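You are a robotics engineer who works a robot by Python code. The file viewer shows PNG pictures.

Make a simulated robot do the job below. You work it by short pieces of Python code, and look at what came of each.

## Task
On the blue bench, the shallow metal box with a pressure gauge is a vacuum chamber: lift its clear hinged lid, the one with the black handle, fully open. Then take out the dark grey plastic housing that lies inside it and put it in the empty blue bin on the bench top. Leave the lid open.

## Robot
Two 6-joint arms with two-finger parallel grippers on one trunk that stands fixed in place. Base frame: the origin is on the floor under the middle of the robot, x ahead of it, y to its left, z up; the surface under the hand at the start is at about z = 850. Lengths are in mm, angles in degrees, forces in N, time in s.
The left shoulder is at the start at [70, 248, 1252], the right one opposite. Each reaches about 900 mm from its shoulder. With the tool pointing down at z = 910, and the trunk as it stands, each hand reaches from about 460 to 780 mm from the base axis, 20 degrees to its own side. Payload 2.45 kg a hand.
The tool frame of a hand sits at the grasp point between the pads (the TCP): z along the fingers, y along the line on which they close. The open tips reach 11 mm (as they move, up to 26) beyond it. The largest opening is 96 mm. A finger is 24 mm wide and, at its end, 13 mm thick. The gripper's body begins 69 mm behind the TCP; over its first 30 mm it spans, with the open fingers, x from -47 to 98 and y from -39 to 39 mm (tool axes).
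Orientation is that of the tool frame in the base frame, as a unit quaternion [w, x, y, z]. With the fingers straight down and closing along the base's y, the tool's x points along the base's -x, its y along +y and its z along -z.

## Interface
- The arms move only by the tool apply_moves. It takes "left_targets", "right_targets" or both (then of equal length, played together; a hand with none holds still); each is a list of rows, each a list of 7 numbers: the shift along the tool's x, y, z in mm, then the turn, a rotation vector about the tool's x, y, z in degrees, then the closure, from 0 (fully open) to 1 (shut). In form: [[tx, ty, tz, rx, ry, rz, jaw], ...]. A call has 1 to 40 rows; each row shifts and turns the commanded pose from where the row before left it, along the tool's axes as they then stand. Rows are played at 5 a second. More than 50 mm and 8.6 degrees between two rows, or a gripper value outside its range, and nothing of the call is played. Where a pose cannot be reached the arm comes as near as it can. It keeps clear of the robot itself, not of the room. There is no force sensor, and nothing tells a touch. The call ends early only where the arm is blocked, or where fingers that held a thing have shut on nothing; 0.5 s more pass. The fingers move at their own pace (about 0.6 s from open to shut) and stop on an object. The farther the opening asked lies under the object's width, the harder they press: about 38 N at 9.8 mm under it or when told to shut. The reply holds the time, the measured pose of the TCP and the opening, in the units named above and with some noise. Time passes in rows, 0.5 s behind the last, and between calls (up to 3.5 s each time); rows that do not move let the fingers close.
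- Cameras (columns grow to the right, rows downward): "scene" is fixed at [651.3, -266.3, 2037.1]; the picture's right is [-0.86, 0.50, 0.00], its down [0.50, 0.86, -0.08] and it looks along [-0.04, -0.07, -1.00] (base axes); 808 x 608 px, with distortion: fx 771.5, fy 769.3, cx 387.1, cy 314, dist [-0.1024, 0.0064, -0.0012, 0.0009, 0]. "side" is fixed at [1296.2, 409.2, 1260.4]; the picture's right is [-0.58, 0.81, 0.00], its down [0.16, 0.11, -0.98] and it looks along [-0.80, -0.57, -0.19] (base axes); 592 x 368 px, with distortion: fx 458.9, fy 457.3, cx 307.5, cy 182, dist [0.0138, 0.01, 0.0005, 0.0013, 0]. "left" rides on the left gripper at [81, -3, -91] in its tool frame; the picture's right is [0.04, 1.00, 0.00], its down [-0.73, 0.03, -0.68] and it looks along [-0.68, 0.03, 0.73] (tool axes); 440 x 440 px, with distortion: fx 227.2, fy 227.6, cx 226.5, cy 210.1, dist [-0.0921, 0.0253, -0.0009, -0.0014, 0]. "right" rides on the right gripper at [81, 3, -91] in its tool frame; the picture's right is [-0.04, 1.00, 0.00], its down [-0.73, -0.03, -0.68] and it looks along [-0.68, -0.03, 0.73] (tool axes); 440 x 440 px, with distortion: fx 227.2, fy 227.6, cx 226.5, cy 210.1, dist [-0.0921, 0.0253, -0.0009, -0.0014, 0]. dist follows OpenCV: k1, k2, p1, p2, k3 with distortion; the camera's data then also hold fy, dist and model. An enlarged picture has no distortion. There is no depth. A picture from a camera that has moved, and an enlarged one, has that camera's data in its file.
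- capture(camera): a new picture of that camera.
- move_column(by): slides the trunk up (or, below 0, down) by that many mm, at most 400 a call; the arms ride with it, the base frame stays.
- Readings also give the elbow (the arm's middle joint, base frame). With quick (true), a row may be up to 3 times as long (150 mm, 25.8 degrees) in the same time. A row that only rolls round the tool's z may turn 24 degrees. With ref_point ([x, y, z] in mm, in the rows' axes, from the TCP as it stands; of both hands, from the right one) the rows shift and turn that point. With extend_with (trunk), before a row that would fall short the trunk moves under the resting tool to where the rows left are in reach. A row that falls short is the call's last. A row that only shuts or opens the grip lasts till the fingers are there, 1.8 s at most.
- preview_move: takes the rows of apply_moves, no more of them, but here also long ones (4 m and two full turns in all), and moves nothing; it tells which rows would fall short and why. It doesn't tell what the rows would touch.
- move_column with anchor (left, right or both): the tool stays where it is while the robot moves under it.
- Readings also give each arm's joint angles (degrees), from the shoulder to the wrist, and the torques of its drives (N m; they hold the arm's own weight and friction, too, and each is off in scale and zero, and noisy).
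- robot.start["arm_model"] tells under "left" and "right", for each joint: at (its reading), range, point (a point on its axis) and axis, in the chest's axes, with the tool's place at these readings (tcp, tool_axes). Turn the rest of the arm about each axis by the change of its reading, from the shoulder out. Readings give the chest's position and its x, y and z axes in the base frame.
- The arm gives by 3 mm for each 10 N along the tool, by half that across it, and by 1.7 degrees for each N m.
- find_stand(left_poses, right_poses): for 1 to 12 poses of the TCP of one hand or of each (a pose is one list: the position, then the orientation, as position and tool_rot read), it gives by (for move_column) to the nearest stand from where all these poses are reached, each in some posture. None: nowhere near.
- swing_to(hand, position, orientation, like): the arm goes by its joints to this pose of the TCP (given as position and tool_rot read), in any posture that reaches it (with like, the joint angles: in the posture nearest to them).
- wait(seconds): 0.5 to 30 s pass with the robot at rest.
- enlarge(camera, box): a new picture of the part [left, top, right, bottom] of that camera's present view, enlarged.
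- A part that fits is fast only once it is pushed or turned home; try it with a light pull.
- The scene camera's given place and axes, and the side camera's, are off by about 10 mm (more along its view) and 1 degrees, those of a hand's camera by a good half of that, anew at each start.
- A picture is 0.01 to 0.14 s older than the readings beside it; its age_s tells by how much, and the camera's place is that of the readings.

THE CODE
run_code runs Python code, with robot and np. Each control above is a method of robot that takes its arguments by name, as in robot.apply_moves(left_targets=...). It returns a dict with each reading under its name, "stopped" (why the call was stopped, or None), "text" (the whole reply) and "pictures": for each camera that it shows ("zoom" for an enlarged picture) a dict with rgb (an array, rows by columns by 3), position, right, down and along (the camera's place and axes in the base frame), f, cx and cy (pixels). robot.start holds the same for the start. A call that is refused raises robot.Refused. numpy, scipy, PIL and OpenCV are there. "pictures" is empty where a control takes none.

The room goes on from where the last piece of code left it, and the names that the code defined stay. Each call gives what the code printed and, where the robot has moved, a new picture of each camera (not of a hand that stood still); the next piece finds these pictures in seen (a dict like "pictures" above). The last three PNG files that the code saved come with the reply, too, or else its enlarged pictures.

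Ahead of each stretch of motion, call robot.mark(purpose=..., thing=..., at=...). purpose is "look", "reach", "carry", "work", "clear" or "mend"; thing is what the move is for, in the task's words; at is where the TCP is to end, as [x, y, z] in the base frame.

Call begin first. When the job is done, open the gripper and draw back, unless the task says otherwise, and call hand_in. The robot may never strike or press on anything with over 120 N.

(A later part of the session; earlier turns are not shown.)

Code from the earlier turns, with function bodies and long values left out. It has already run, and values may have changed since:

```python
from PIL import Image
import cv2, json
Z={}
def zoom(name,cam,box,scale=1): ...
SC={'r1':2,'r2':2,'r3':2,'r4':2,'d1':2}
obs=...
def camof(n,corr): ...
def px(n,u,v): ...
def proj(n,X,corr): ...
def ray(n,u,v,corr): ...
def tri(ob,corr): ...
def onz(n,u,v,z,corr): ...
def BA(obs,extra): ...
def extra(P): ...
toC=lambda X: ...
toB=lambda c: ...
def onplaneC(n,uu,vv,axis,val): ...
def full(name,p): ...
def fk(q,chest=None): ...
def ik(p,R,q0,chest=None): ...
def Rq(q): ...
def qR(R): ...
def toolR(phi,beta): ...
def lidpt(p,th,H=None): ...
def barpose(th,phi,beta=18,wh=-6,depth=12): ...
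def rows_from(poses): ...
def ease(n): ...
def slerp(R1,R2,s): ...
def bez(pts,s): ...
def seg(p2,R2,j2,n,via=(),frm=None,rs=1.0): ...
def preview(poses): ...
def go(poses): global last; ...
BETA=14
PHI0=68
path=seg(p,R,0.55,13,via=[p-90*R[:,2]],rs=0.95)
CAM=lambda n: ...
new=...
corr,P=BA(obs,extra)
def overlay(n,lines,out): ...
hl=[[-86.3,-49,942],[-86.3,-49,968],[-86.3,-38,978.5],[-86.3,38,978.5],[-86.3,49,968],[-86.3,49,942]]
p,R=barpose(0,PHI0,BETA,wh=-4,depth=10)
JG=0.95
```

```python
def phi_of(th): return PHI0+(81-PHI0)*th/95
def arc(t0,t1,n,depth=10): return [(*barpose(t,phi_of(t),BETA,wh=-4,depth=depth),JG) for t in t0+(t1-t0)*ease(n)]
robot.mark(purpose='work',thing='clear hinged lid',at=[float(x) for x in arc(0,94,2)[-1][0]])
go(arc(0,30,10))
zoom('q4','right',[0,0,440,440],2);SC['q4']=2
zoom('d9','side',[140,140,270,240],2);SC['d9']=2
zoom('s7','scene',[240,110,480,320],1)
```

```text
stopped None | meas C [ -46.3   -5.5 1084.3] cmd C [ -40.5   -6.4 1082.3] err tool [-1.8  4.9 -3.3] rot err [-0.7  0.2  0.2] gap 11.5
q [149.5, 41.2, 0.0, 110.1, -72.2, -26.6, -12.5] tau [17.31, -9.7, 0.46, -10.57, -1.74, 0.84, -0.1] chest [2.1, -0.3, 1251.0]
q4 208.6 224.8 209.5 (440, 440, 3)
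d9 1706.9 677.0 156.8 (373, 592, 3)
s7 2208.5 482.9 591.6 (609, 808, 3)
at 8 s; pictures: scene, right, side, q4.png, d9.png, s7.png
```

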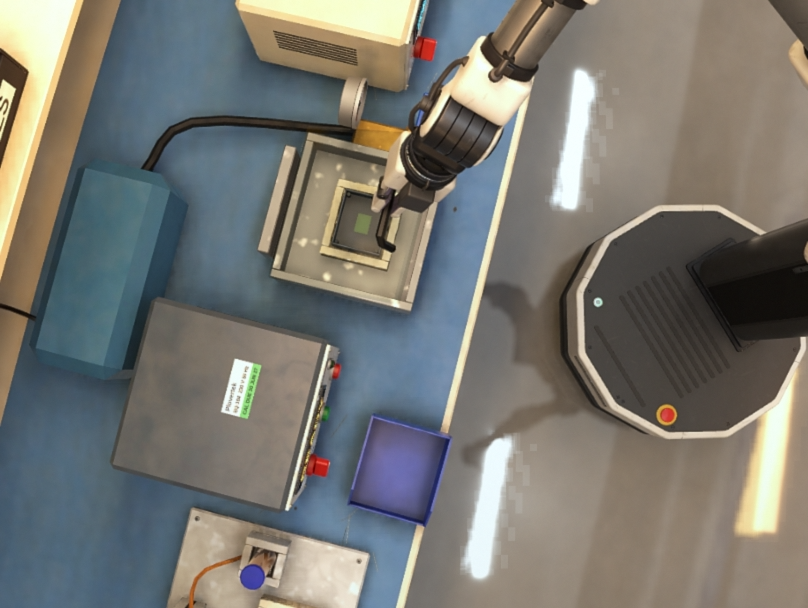

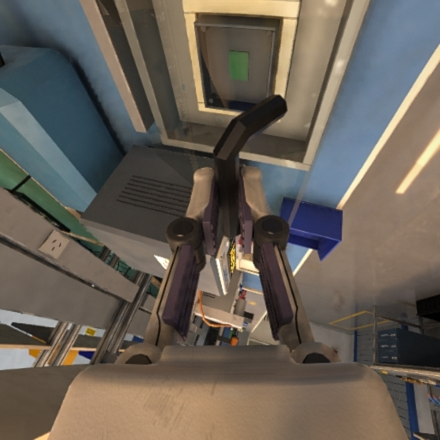

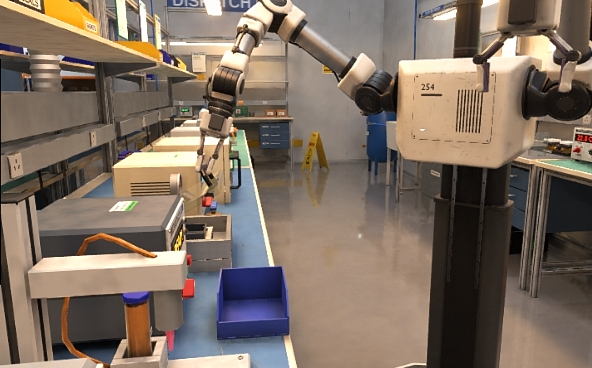

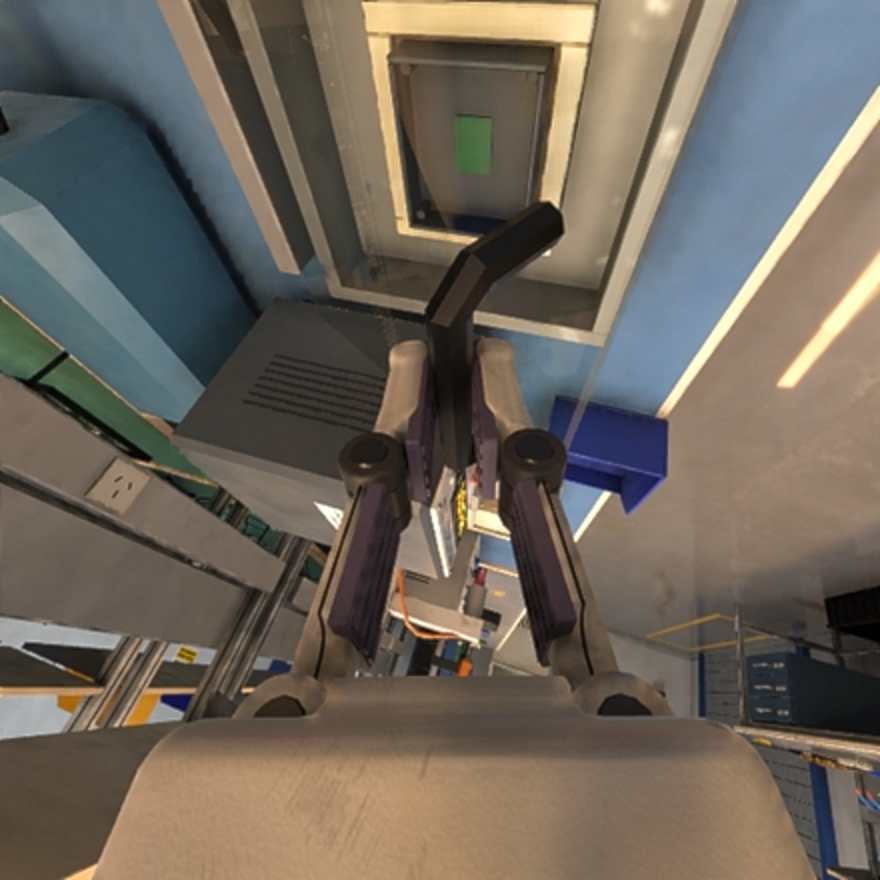

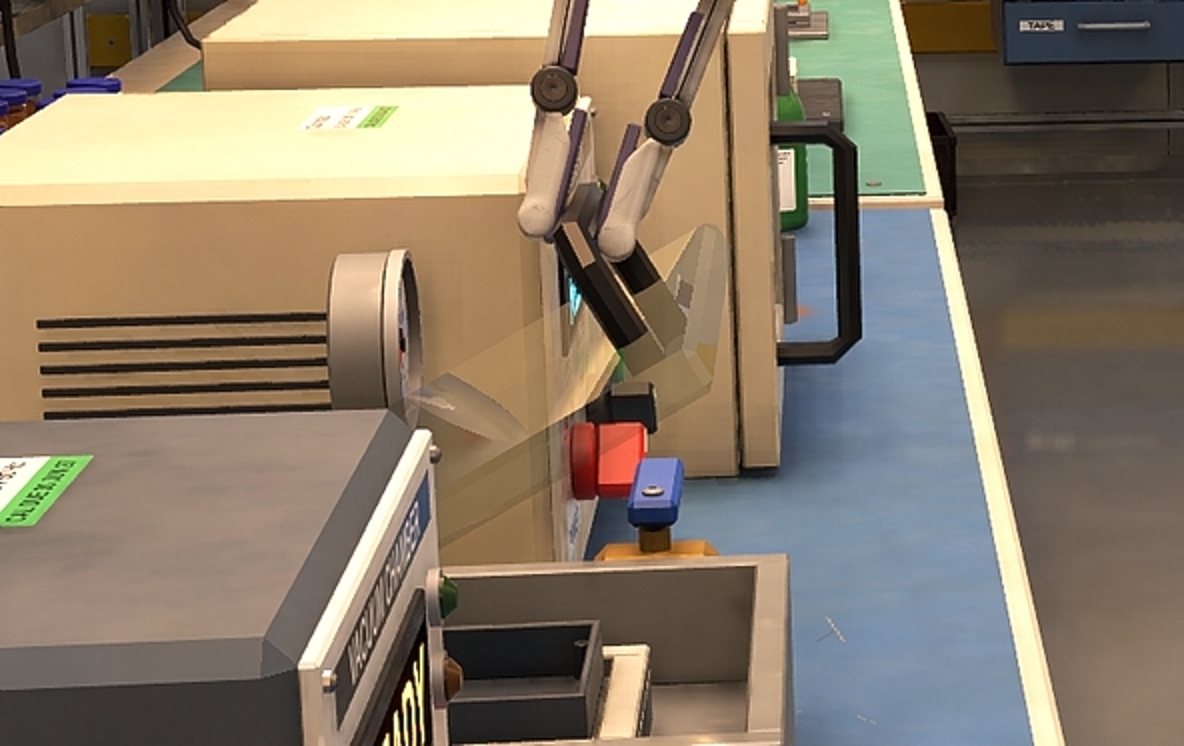

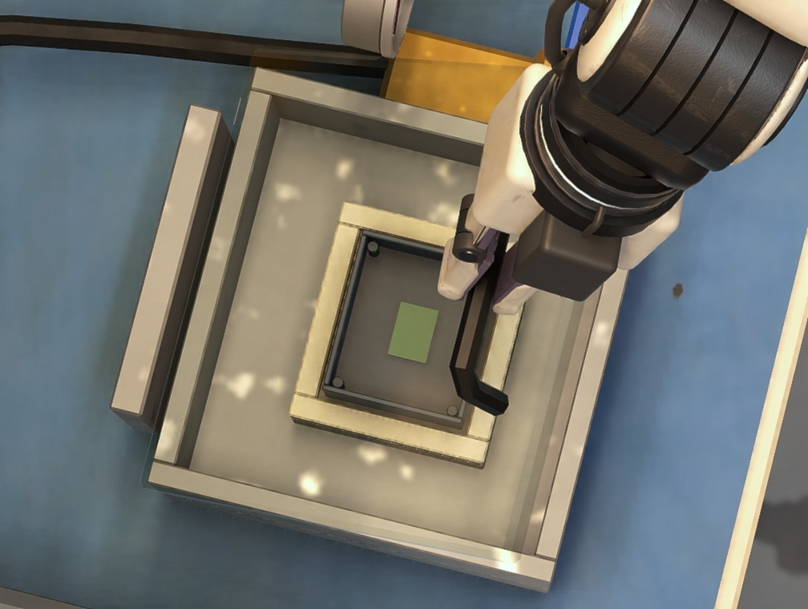

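```python
a=onplaneC('d9',420,378,1,-114);b=onplaneC('d9',700,226,1,-114);print(a,b,np.degrees(np.arctan2(b[2]-a[2],a[0]-b[0])))
a=onplaneC('d9',440,543,1,114);b=onplaneC('d9',712,392,1,114);print(a,b,np.degrees(np.arctan2(b[2]-a[2],a[0]-b[0])))
print('closed',onplaneC('d2',680,224,1,-114),onplaneC('d2',558,436,1,54), 'foot now',onplaneC('d9',635,341,1,54))
print('bar by TCP',toC(np.array(last['right_position'])+10*Rq(last['right_tool_rot'])[:,2]))
zoom('q5','right',[110,120,340,350],2);SC['q5']=2
zoom('d10','side',[175,155,255,205],2);SC['d10']=2
zoom('q6','right',[110,100,200,190],2);SC['q6']=2
```

```text
[  23.2 -114.   997.7] [ -77.8 -114.  1050.8] 27.731943263994506
[ -7.1 114.  995.5] [ -88.1  114.  1038.8] 28.170472565490016
closed [-108.  -114.   944.4] [-85.8  54.  946. ] foot now [ -62.7   54.  1042.9]
bar by TCP [ -43.4   -3.1 1075. ]
q5 411.5 222.1 170.4 (440, 440, 3)
d10 3399.2 981.0 201.6 (373, 592, 3)
q6 1056.7 563.2 532.5 (440, 440, 3)
at 8 s; pictures: q5.png, d10.png, q6.png
```

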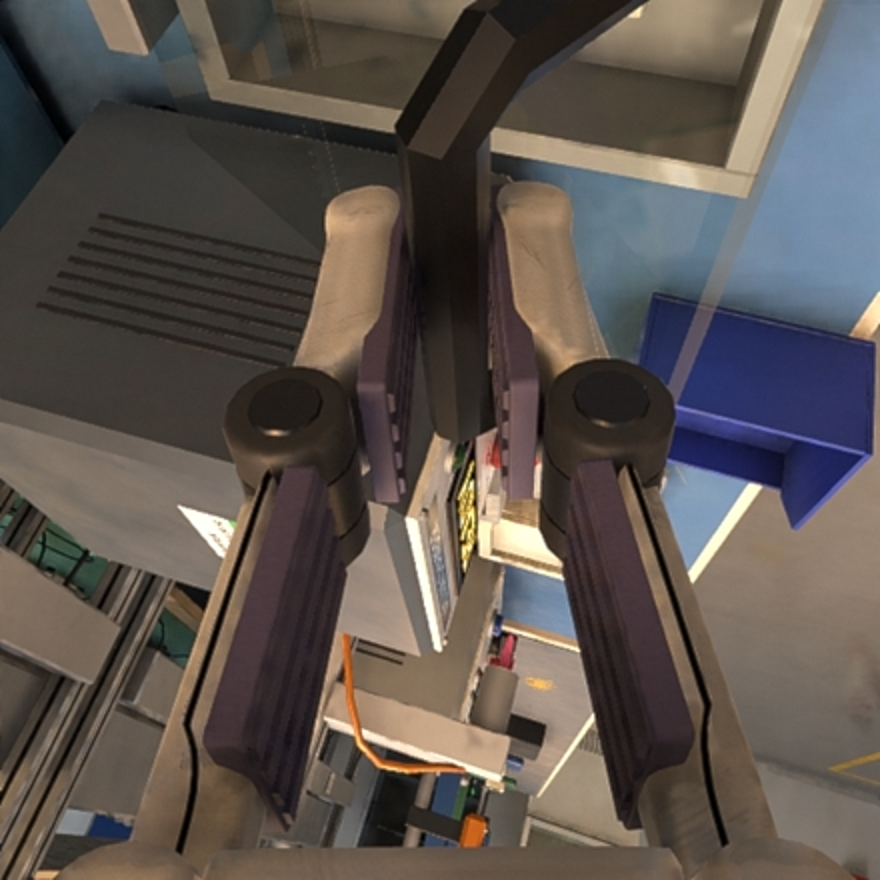

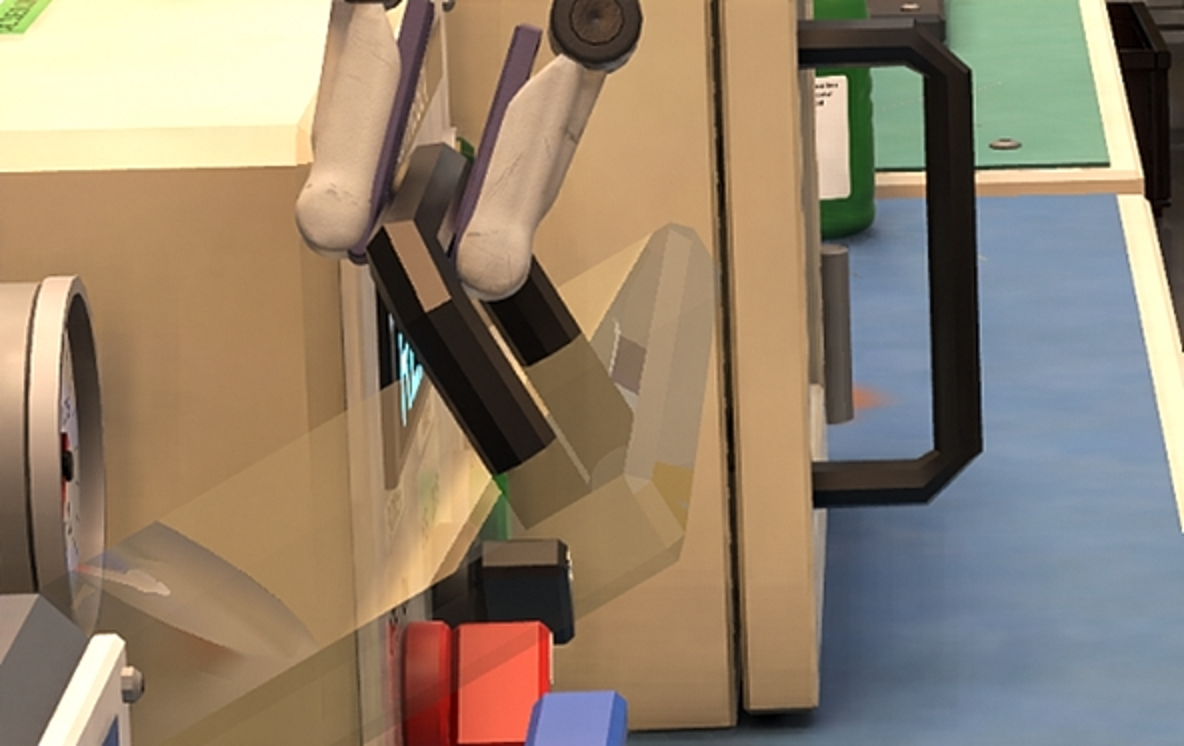

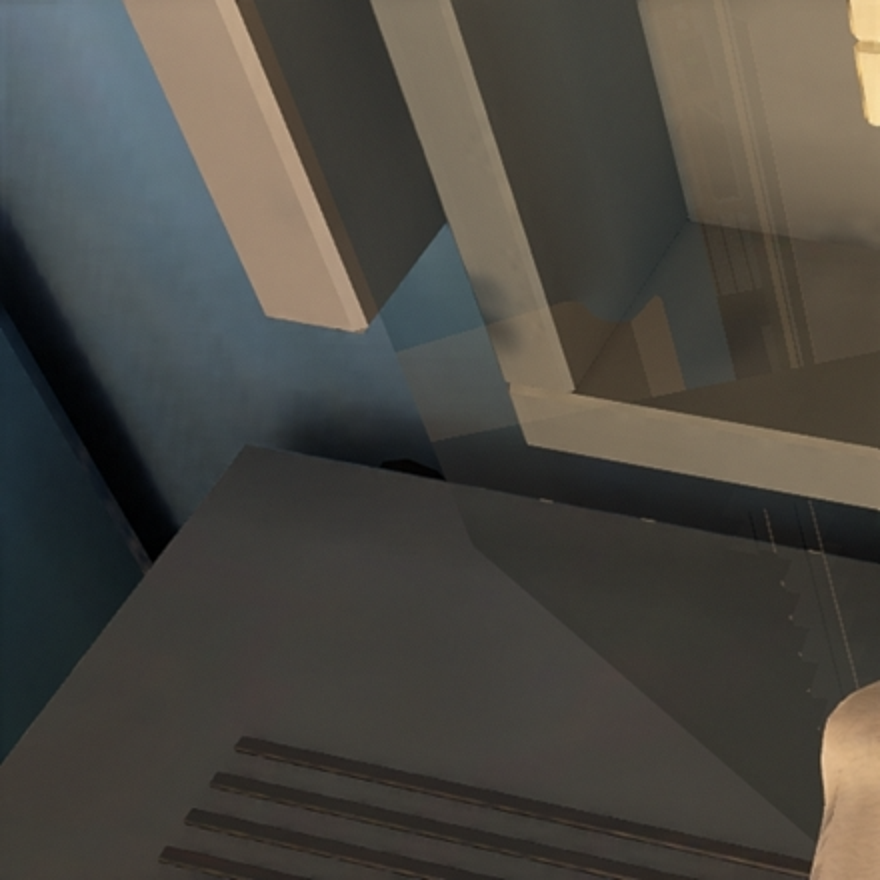

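```python
def centre(p0,p1,th):
    p0=np.array(p0);p1=np.array(p1);c=p1-p0
    return (p0+p1)/2+np.array([c[1],-c[0]])/2/np.tan(np.radians(th/2))
a=onplaneC('d10',160,520,1,-112);b=onplaneC('d10',666,224,1,-112);th=np.degrees(np.arctan2(b[2]-a[2],a[0]-b[0]))
a0=onplaneC('d2',100,241,1,-112);b0=onplaneC('d2',676,223,1,-112);th0=np.degrees(np.arctan2(b0[2]-a0[2],a0[0]-b0[0]));print(th,th0,b0,b)
f0=onplaneC('d2',558,436,1,54);f1=onplaneC('d10',528,460,1,54)
for t in (27.7,28,28.4): print(t,centre(b0[[0,2]],b[[0,2]],t),centre(f0[[0,2]],f1[[0,2]],t))
HINGE=np.array([119.,942.])
print(toC(barpose(28.3,phi_of(30),BETA,wh=-4,depth=11)[0]))
def phi_of(th): return 72.1+(80-72.1)*(th-28.3)/(95-28.3)
go(arc(28.3,65,10,depth=11))
zoom('q7','right',[110,120,340,350],2);SC['q7']=2
zoom('d11','side',[110,115,240,205],2);SC['d11']=2
zoom('s8','scene',[200,110,440,320],1)
```

```text
29.575869107502577 -0.27094589984883294 [-107.2 -112.   945.2] [ -79.1 -112.  1051.8]
27.7 [123.1 941.6] [121.5 946.9]
28 [120.7 942.2] [119.3 947.4]
28.4 [117.6 943.1] [116.4 948.1]
[ -46.8   -6.7 1082.8]
stopped None | meas C [  62.8   -6.6 1155. ] cmd C [  64.3   -6.7 1154.2] err tool [-0.3  1.3 -1.1] rot err [-0.6 -0.   0.2] gap 12.0
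q [143.3, 37.2, 0.0, 78.9, -28.2, -43.6, -57.2] tau [18.99, -9.36, 0.06, -9.32, -0.77, 1.75, -0.13] chest [2.5, -0.8, 1252.0]
q7 411.5 222.1 170.4 (440, 440, 3)
d11 1896.7 843.0 277.7 (373, 592, 3)
s8 2202.9 598.8 591.6 (609, 808, 3)
at 11 s; pictures: scene, right, side, q7.png, d11.png, s8.png
```

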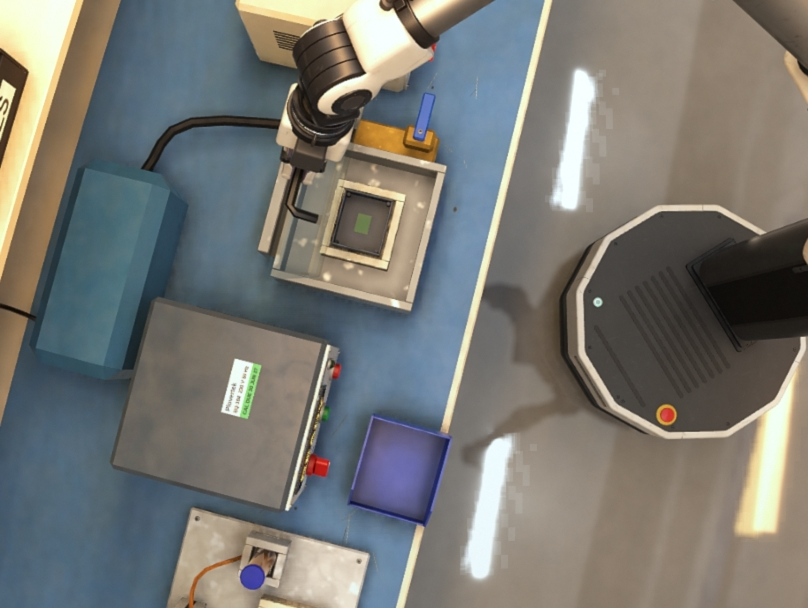

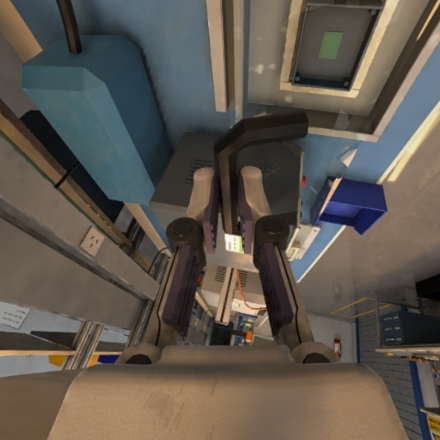

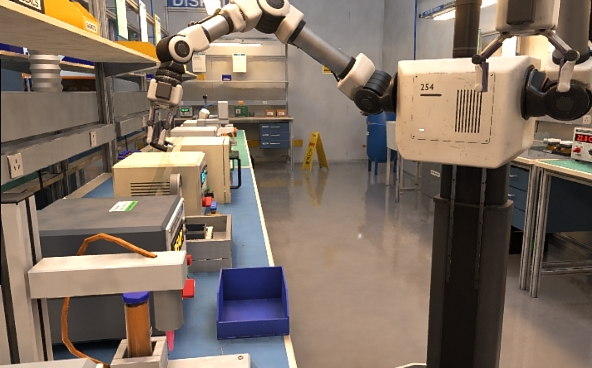

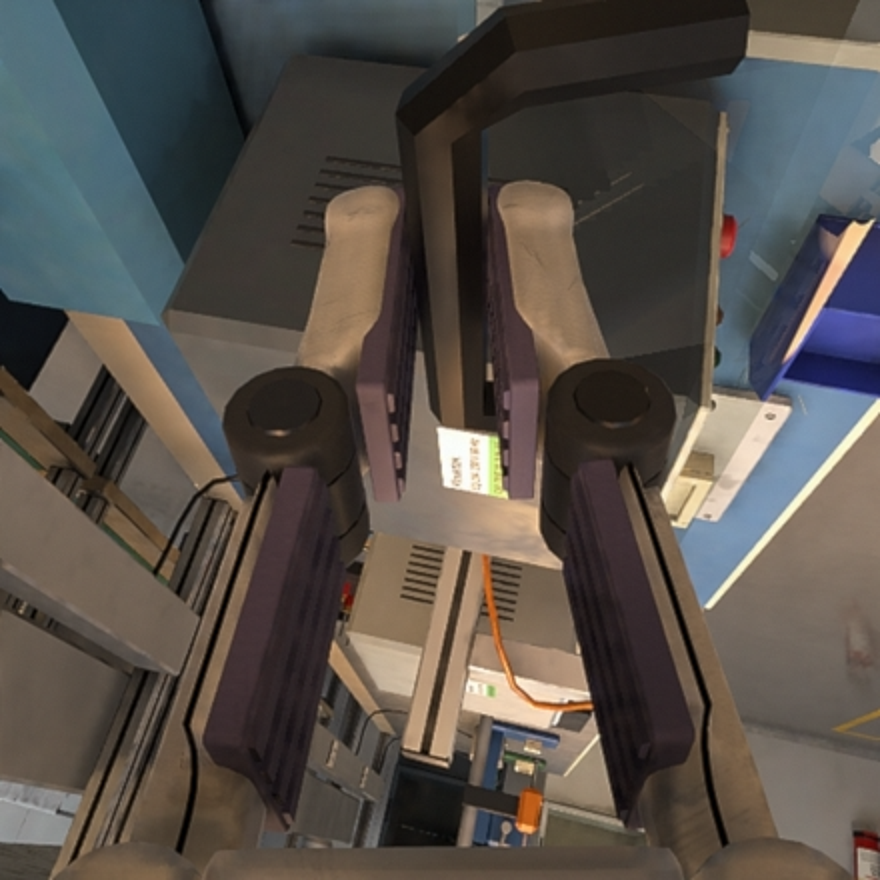

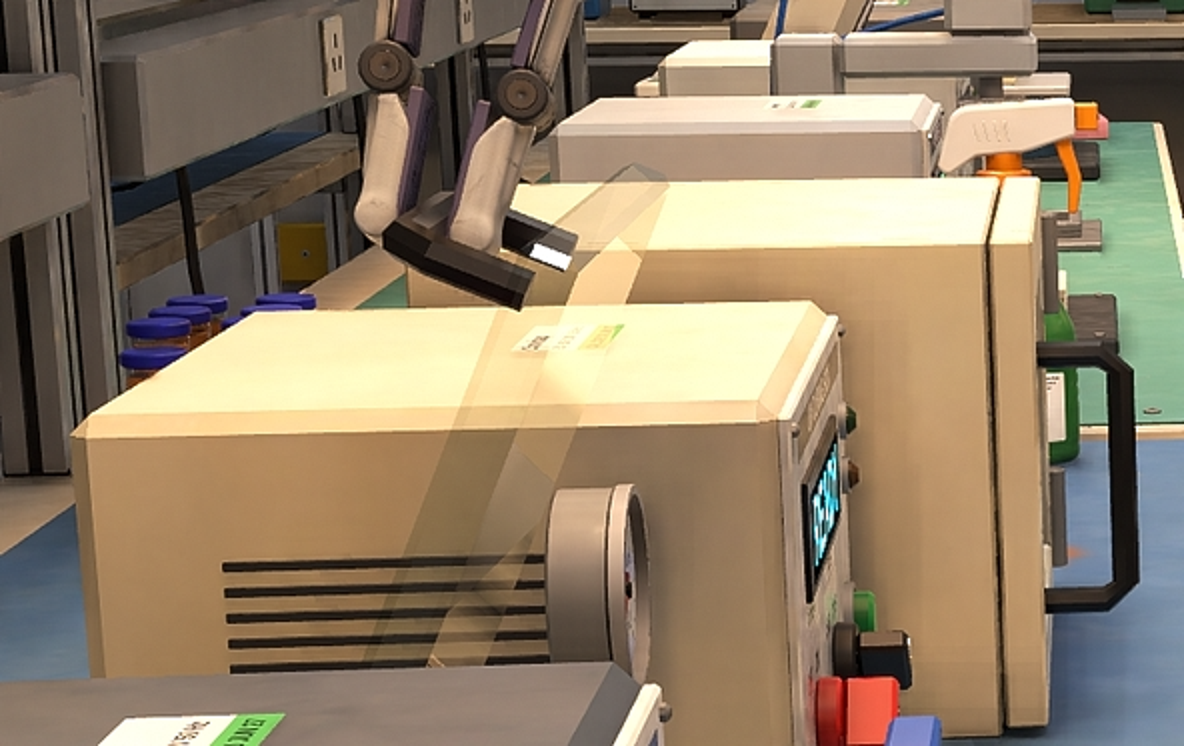

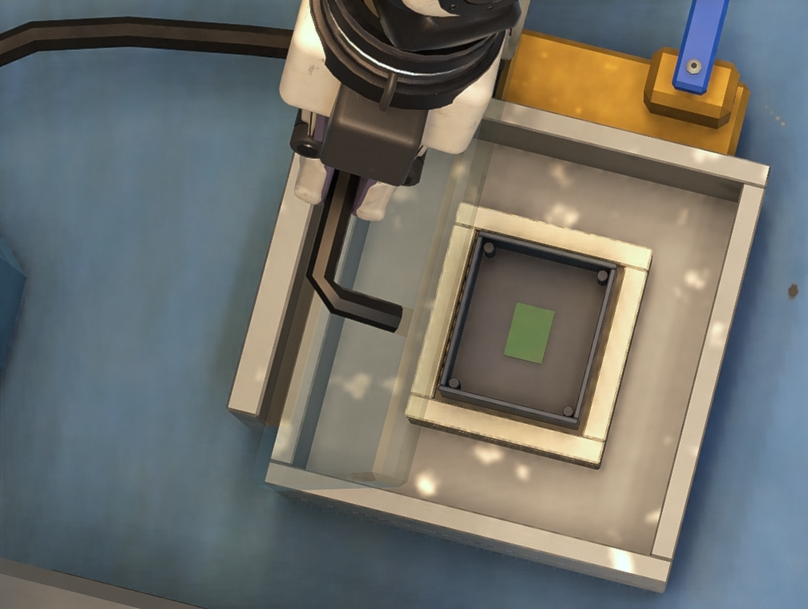

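```python
a=onplaneC('d11',362,668,1,114);b=onplaneC('d11',497,308,1,114);print(a,b,np.degrees(np.arctan2(b[2]-a[2],a[0]-b[0])))
a=onplaneC('d11',484,662,1,-114);b=onplaneC('d11',668,183,1,-114);print(a,b,np.degrees(np.arctan2(b[2]-a[2],a[0]-b[0])))
f2=onplaneC('d11',527,292,1,54);b2=onplaneC('d11',634,164,1,-112);print(f2,b2)
for t in (64,65,66): print(t,centre(b0[[0,2]],b2[[0,2]],t),centre(f0[[0,2]],f2[[0,2]],t))
Rm=Rq(last['right_tool_rot']);pm=np.array(last['right_position'])
def totool(c): return Rm.T@(toB(c)-pm)
print('knuckle near',totool(onplaneC('d11',524,97,1,0)),'outer',totool(onplaneC('d11',552,103,1,0)),'far',totool(onplaneC('d11',385,66,1,0)))
print('tip near',totool(onplaneC('d11',472,250,1,8)),totool(onplaneC('d11',372,238,1,8)))
print('foot',totool(f2))
zoom('d12','side',[90,10,260,160],2);SC['d12']=2
for T,PH in ((94,79),(95,79),(96,79),(96,80),(97,80)):
    def phi_of(th): return 76.4+(PH-76.4)*(th-65)/(T-65)
    print(T,PH,ik(*arc(65,T,10,12)[-1][:2],last['right_joint angles']));preview(arc(65,T,10,12))
```

```text
[  69.4  114.  1037. ] [  29.9  114.  1131.2] 67.26272270138108
[  75.1 -114.   987.7] [  10.  -114.  1141.4] 67.02868911153494
[  30.9   54.  1127.9] [  19.9 -112.  1147.7]
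64 [118.4 944.8] [118.1 943.6]
65 [115.3 946.7] [115.3 945.4]
66 [112.3 948.6] [112.6 947.1]
knuckle near [-13.1  20.7 -25.2] outer [-13.1  28.6 -25.2] far [-13.2 -17.9 -25.6]
tip near [-9.9 15.1 20.5] [ -9.4 -12.2  22.8]
foot [-54.1  37.2  33.3]
d12 1139.5 624.4 428.0 (373, 592, 3)
94 79 (array([114. ,  32.8,   0. ,  26.1,  -1.6, -70.6, -78.1]), np.float64(2.653847535655657e-13))
rows 10 max step 15.7 0.4
every row is in reach
95 79 (array([111.4,  32.6,   0. ,  21.5,  -0.1, -73. , -78.6]), np.float64(3.9981867004702884e-13))
rows 10 max step 16.2 0.4
every row is in reach
96 79 (array([105.3,  32.2,   0. ,  10.4,   3.2, -78.9, -79. ]), np.float64(0.03579317812900933))
rows 10 max step 16.8 0.4
every row is in reach
96 80 (array([105.3,  32.3,   0. ,  10.4,   3.4, -79.4, -78.9]), np.float64(2.5550099609933272))
rows 10 max step 16.8 0.5
every row is in reach
97 80 (array([105.2,  32.4,   0. ,  10.4,   3.5, -78.8, -79. ]), np.float64(4.795340409419927))
rows 10 max step 17.3 0.5
right hand would fall short: row 10 (row 10: the arm is stretched; short by 3.0 mm and 0.0 degrees; the last pose is in reach with the trunk moved by 50.0 mm; with extend_with the robot looks for a place from which the rows are in reach)
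at 11 s; pictures: scene, side, d12.png
```

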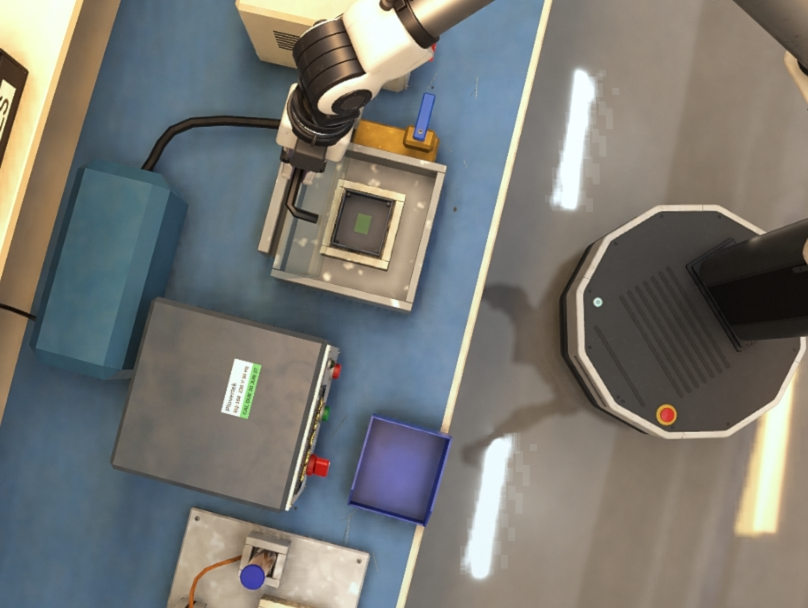

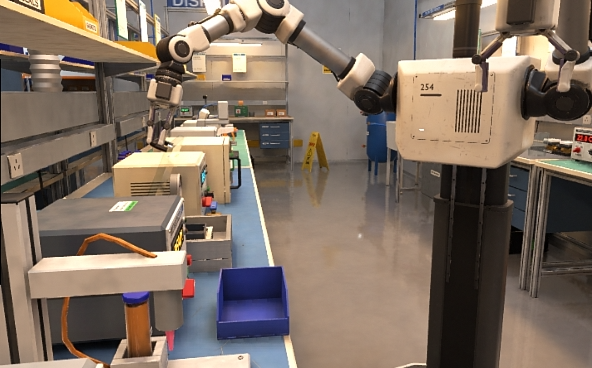

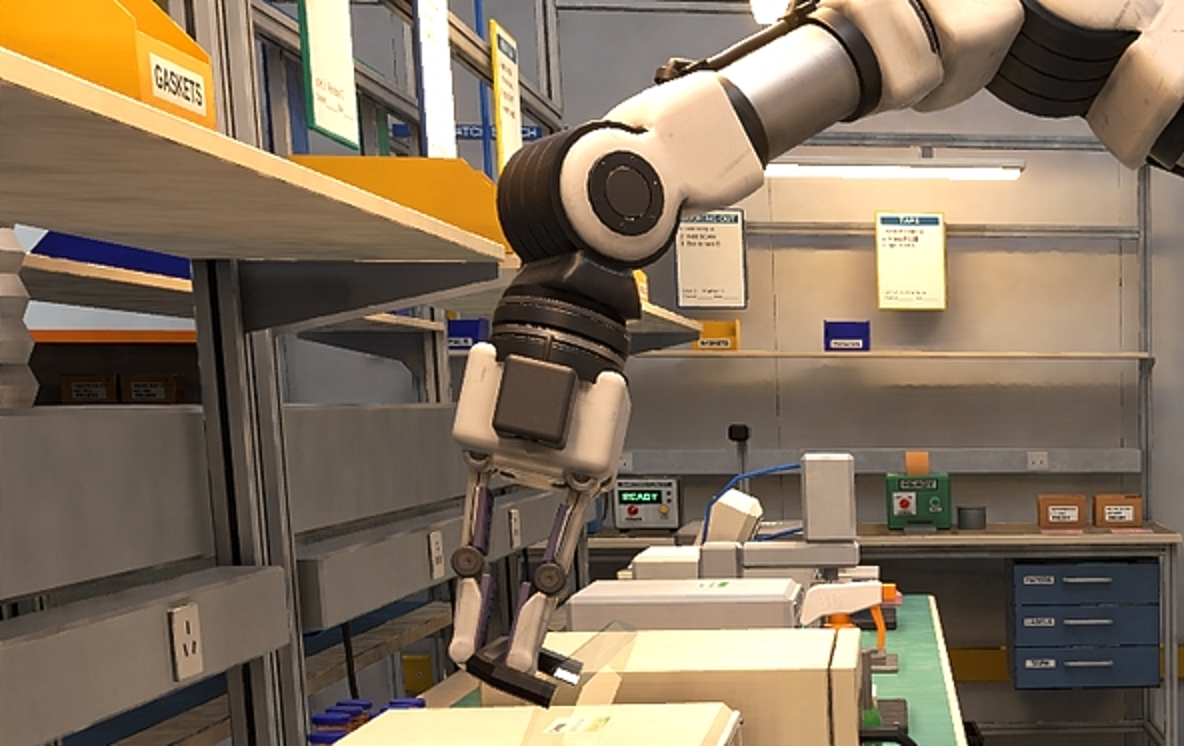

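```python
HINGE=np.array([110.,948.5])
print(toC(barpose(67,76.4,BETA,wh=-4,depth=12.5)[0]),toC(last['right_position']))
T,PH=97.5,81
def phi_of(th): return 76.4+(PH-76.4)*(th-67)/(T-67)
path=arc(67,T,11,12.5)
r=preview(path)
if 'every row' in r['text']:
    robot.mark(purpose='work',thing='clear hinged lid',at=[float(x) for x in path[-1][0]])
    go(path)
    zoom('q8','right',[110,120,340,350],2);SC['q8']=2
    zoom('d13','side',[70,115,200,205],2);SC['d13']=2
    zoom('s9','scene',[160,110,400,320],1)
```

```text
[  59.6   -7.  1153. ] [  62.8   -6.6 1155. ]
rows 11 max step 14.5 0.6
every row is in reach
stopped None | meas C [ 164.7   -7.6 1153. ] cmd C [ 164.9   -7.  1150.7] err tool [ 0.  -0.1 -2.4] rot err [-0.5 -0.2  0. ] gap 12.0
q [114.4, 33.1, 0.0, 26.6, -1.1, -72.5, -78.0] tau [23.59, -4.8, 0.41, -8.17, 0.03, 0.92, -0.13] chest [5.3, -1.2, 1252.7]
q8 411.5 222.1 170.4 (440, 440, 3)
d13 1896.7 1007.7 277.7 (373, 592, 3)
s9 2196.6 714.3 591.7 (609, 808, 3)
at 13 s; pictures: scene, right, side, q8.png, d13.png, s9.png
```

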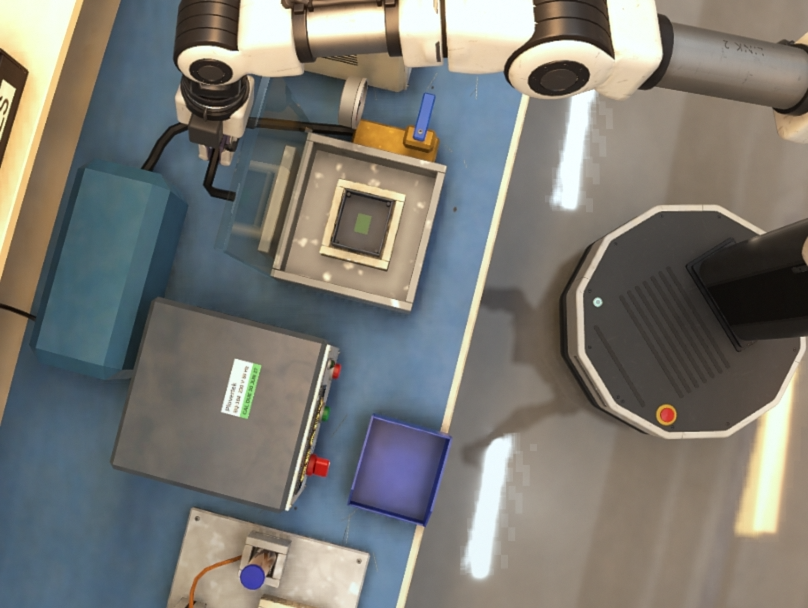

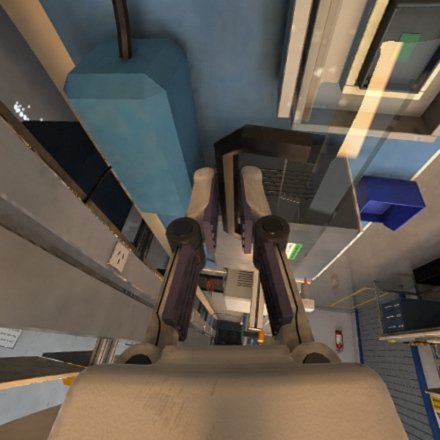

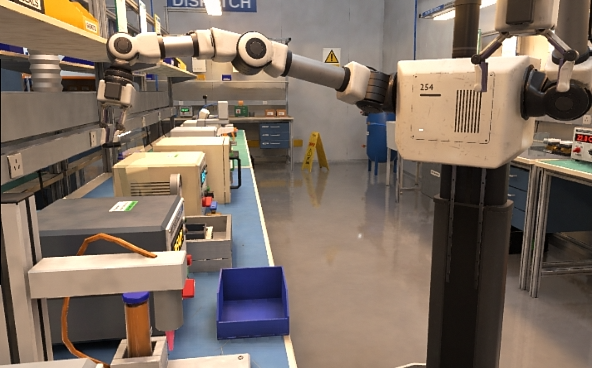

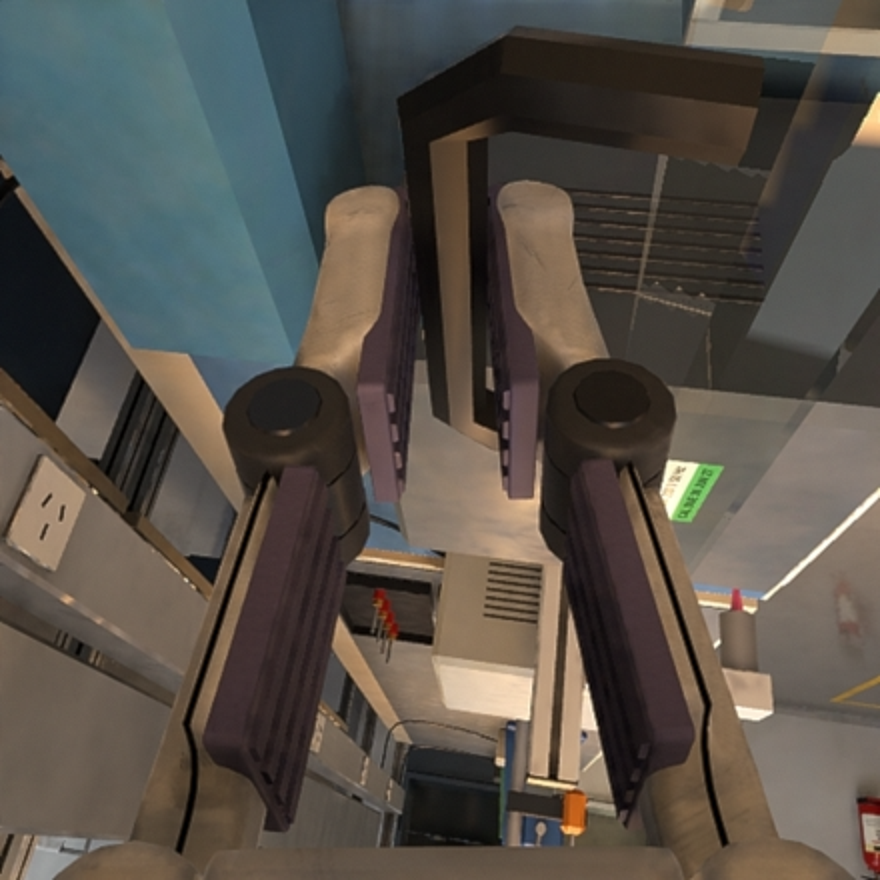

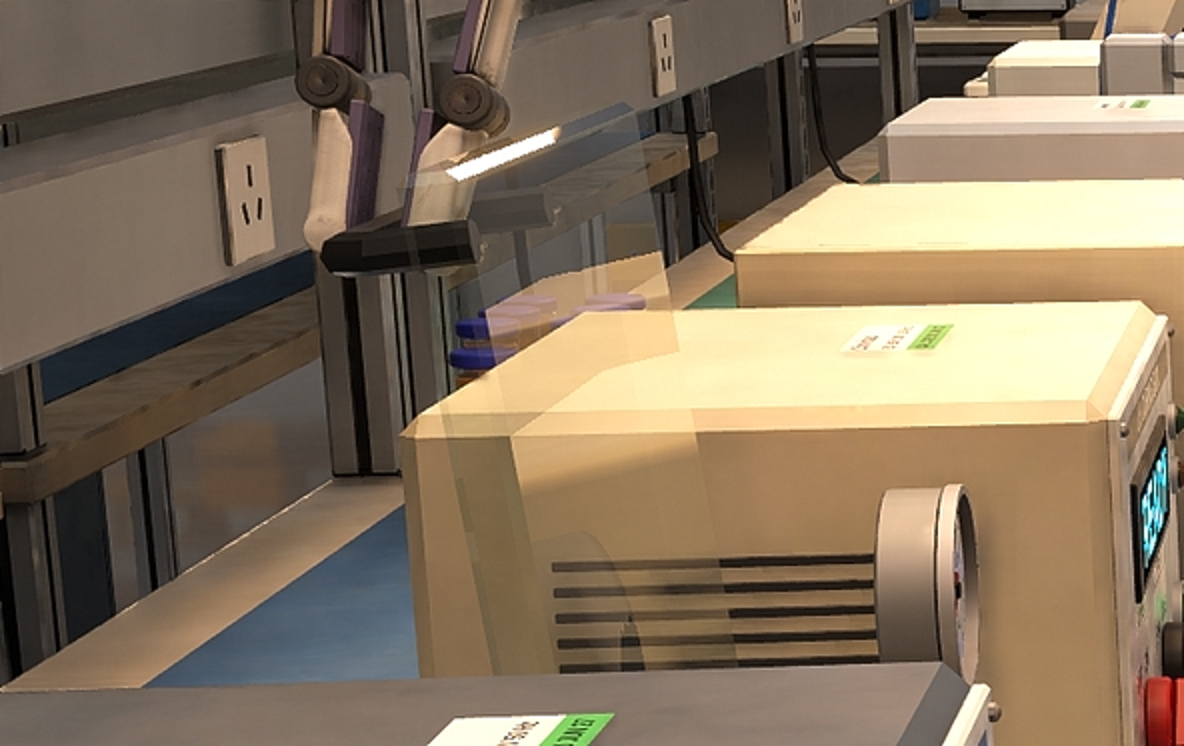

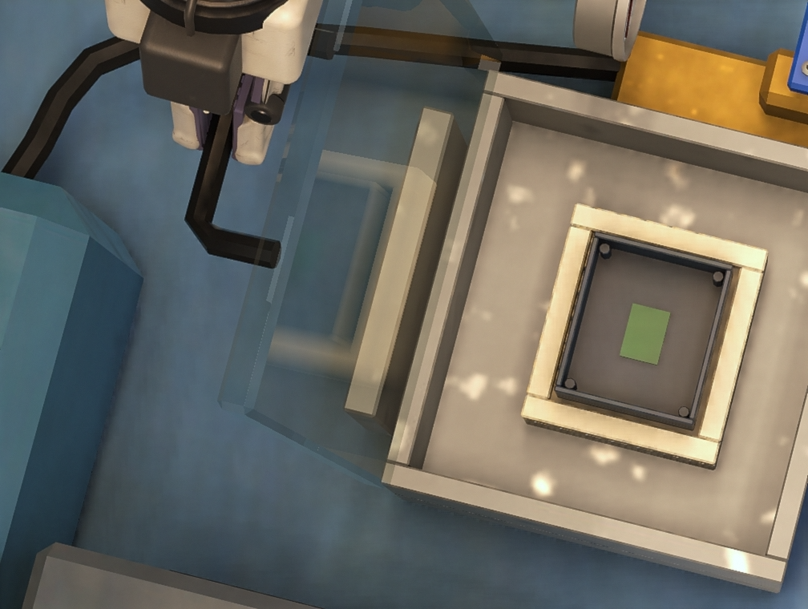

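```python
def edge_angle(n,p,q,wv):
    a=onplaneC(n,*p,1,wv);b=onplaneC(n,*q,1,wv);t=np.degrees(np.arctan2(b[2]-a[2],a[0]-b[0]));print(a,b,round(t,1));return t
edge_angle('d13',(733,664),(636,113),-114);edge_angle('d13',(495,672),(403,186),114)
f3=onplaneC('d13',471,243,1,54);print('foot',f3,[centre(f0[[0,2]],f3[[0,2]],t) for t in (97.5,98.5,99.5)])
Rm=Rq(last['right_tool_rot']);pm=np.array(last['right_position'])
e=onplaneC('d13',402,178,1,114);e[1]=-12
print('edge',e,totool(e),'knuckle',totool(onplaneC('d13',464,98,1,0)),totool(onplaneC('d13',320,81,1,0)))
zoom('d14','side',[90,110,150,150],2);SC['d14']=2
zoom('q9','right',[220,130,370,280],2);SC['q9']=2
for T,PH in ((100,80),(101,79),(102,79),(103,78),(105,77)):
    def phi_of(th): return 81+(PH-81)*(th-97.5)/(T-97.5)
    print(T,PH);preview(arc(97.5,T,4,14.5))
```

```text
[ 100.1 -114.   987.9] [ 118.4 -114.  1164.6] 95.9
[ 118.4  114.  1037.6] [ 131.5  114.  1164.1] 95.9
foot [ 130.5   54.  1142.9] [array([108.7, 949.6]), array([107.2, 951.3]), array([105.7, 952.9])]
edge [ 131.6  -12.  1166.2] [ -0.2  30.7 -18.4] knuckle [-14.3  18.5 -25.3] [-14.1 -19.7 -24.7]
d14 4272.6 2039.5 672.2 (373, 592, 3)
q9 636.3 18.2 234.6 (440, 440, 3)
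100 80
rows 4 max step 2.9 0.3
every row is in reach
101 79
rows 4 max step 4.0 0.7
every row is in reach
102 79
rows 4 max step 5.2 0.7
every row is in reach
103 78
rows 4 max step 6.3 1.0
every row is in reach
105 77
rows 4 max step 8.7 1.4
right hand would fall short: row 4 (row 4: the arm is stretched; short by 6.0 mm and 1.0 degrees; the last pose is in reach with the trunk moved by 50.0 mm; with extend_with the robot looks for a place from which the rows are in reach)
at 13 s; pictures: scene, side, d14.png, q9.png
```

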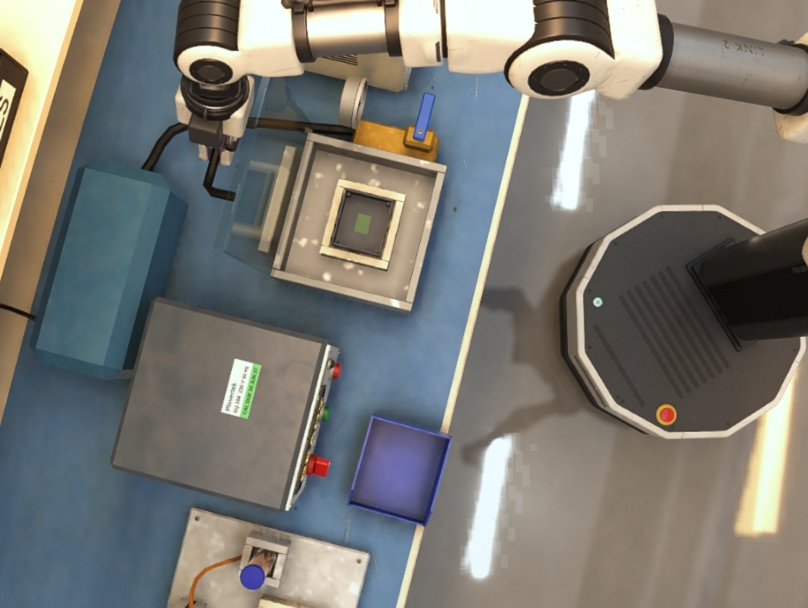

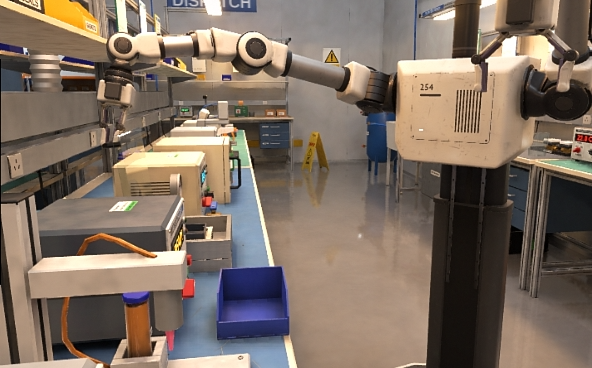

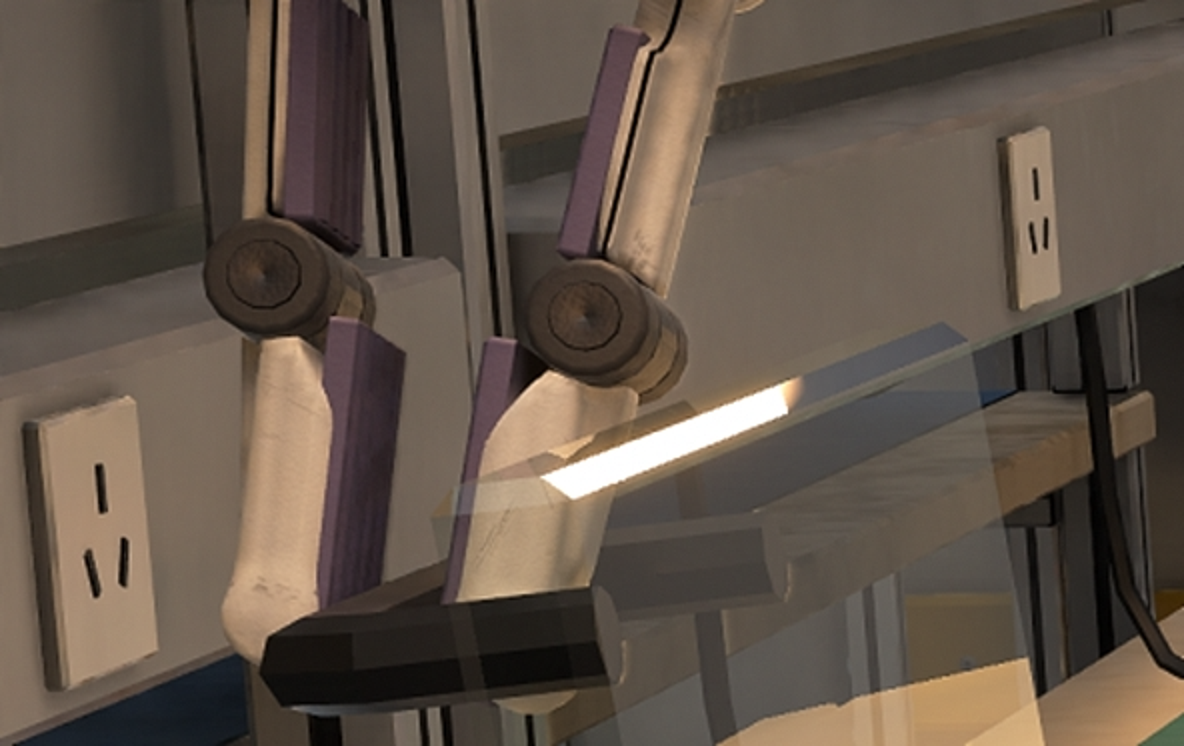

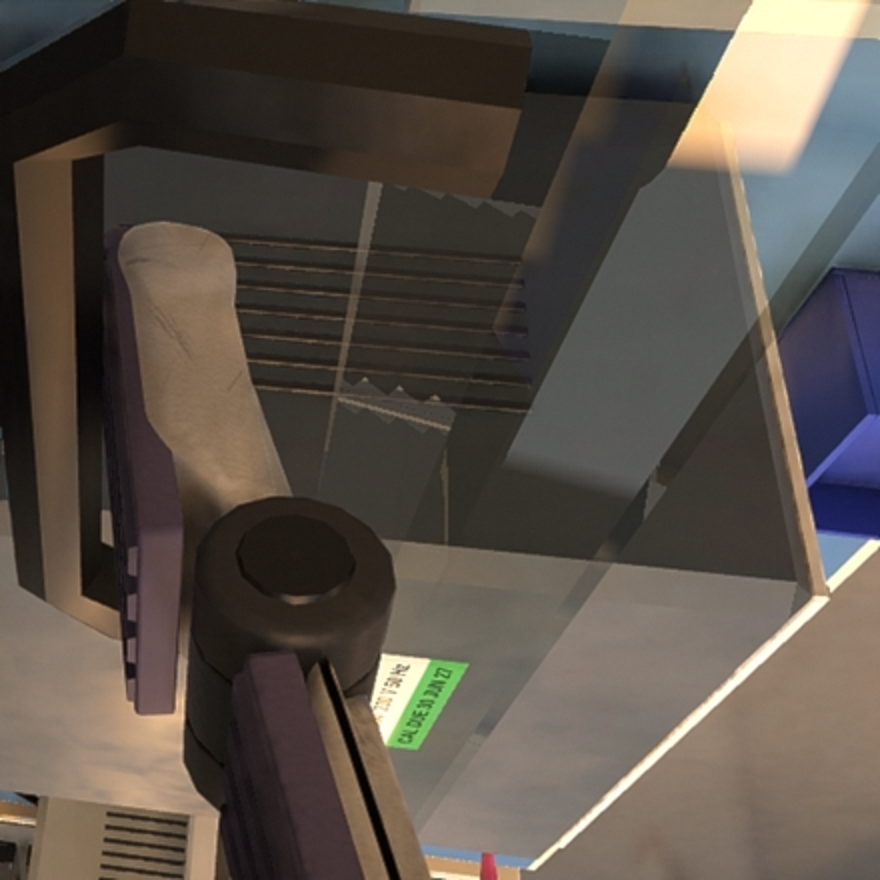

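```python
T,PH=101.3,79.8
def phi_of(th): return 81+(PH-81)*(th-97.5)/(T-97.5)
path=arc(97.5,T,4,14.5)
robot.mark(purpose='work',thing='clear hinged lid',at=[float(x) for x in path[-1][0]])
go(path)
zoom('d15','side',[70,115,200,205],2);SC['d15']=2
zoom('d16','side',[90,110,150,150],2);SC['d16']=2
```

```text
stopped None | meas C [ 175.9   -6.  1149.9] cmd C [ 176.8   -7.5 1148.4] err tool [-1.9  0.7 -1.2] rot err [-0.5  0.   0.1] gap 12.0
q [105.8, 32.6, 0.0, 11.3, 3.3, -79.5, -79.1] tau [24.83, -3.08, 1.12, -9.63, -0.05, 1.51, -0.14] chest [5.7, -0.7, 1252.4]
d15 1896.7 1007.7 277.7 (373, 592, 3)
d16 4272.6 2039.5 672.2 (373, 592, 3)
at 14 s; pictures: scene, right, side, d15.png, d16.png
```

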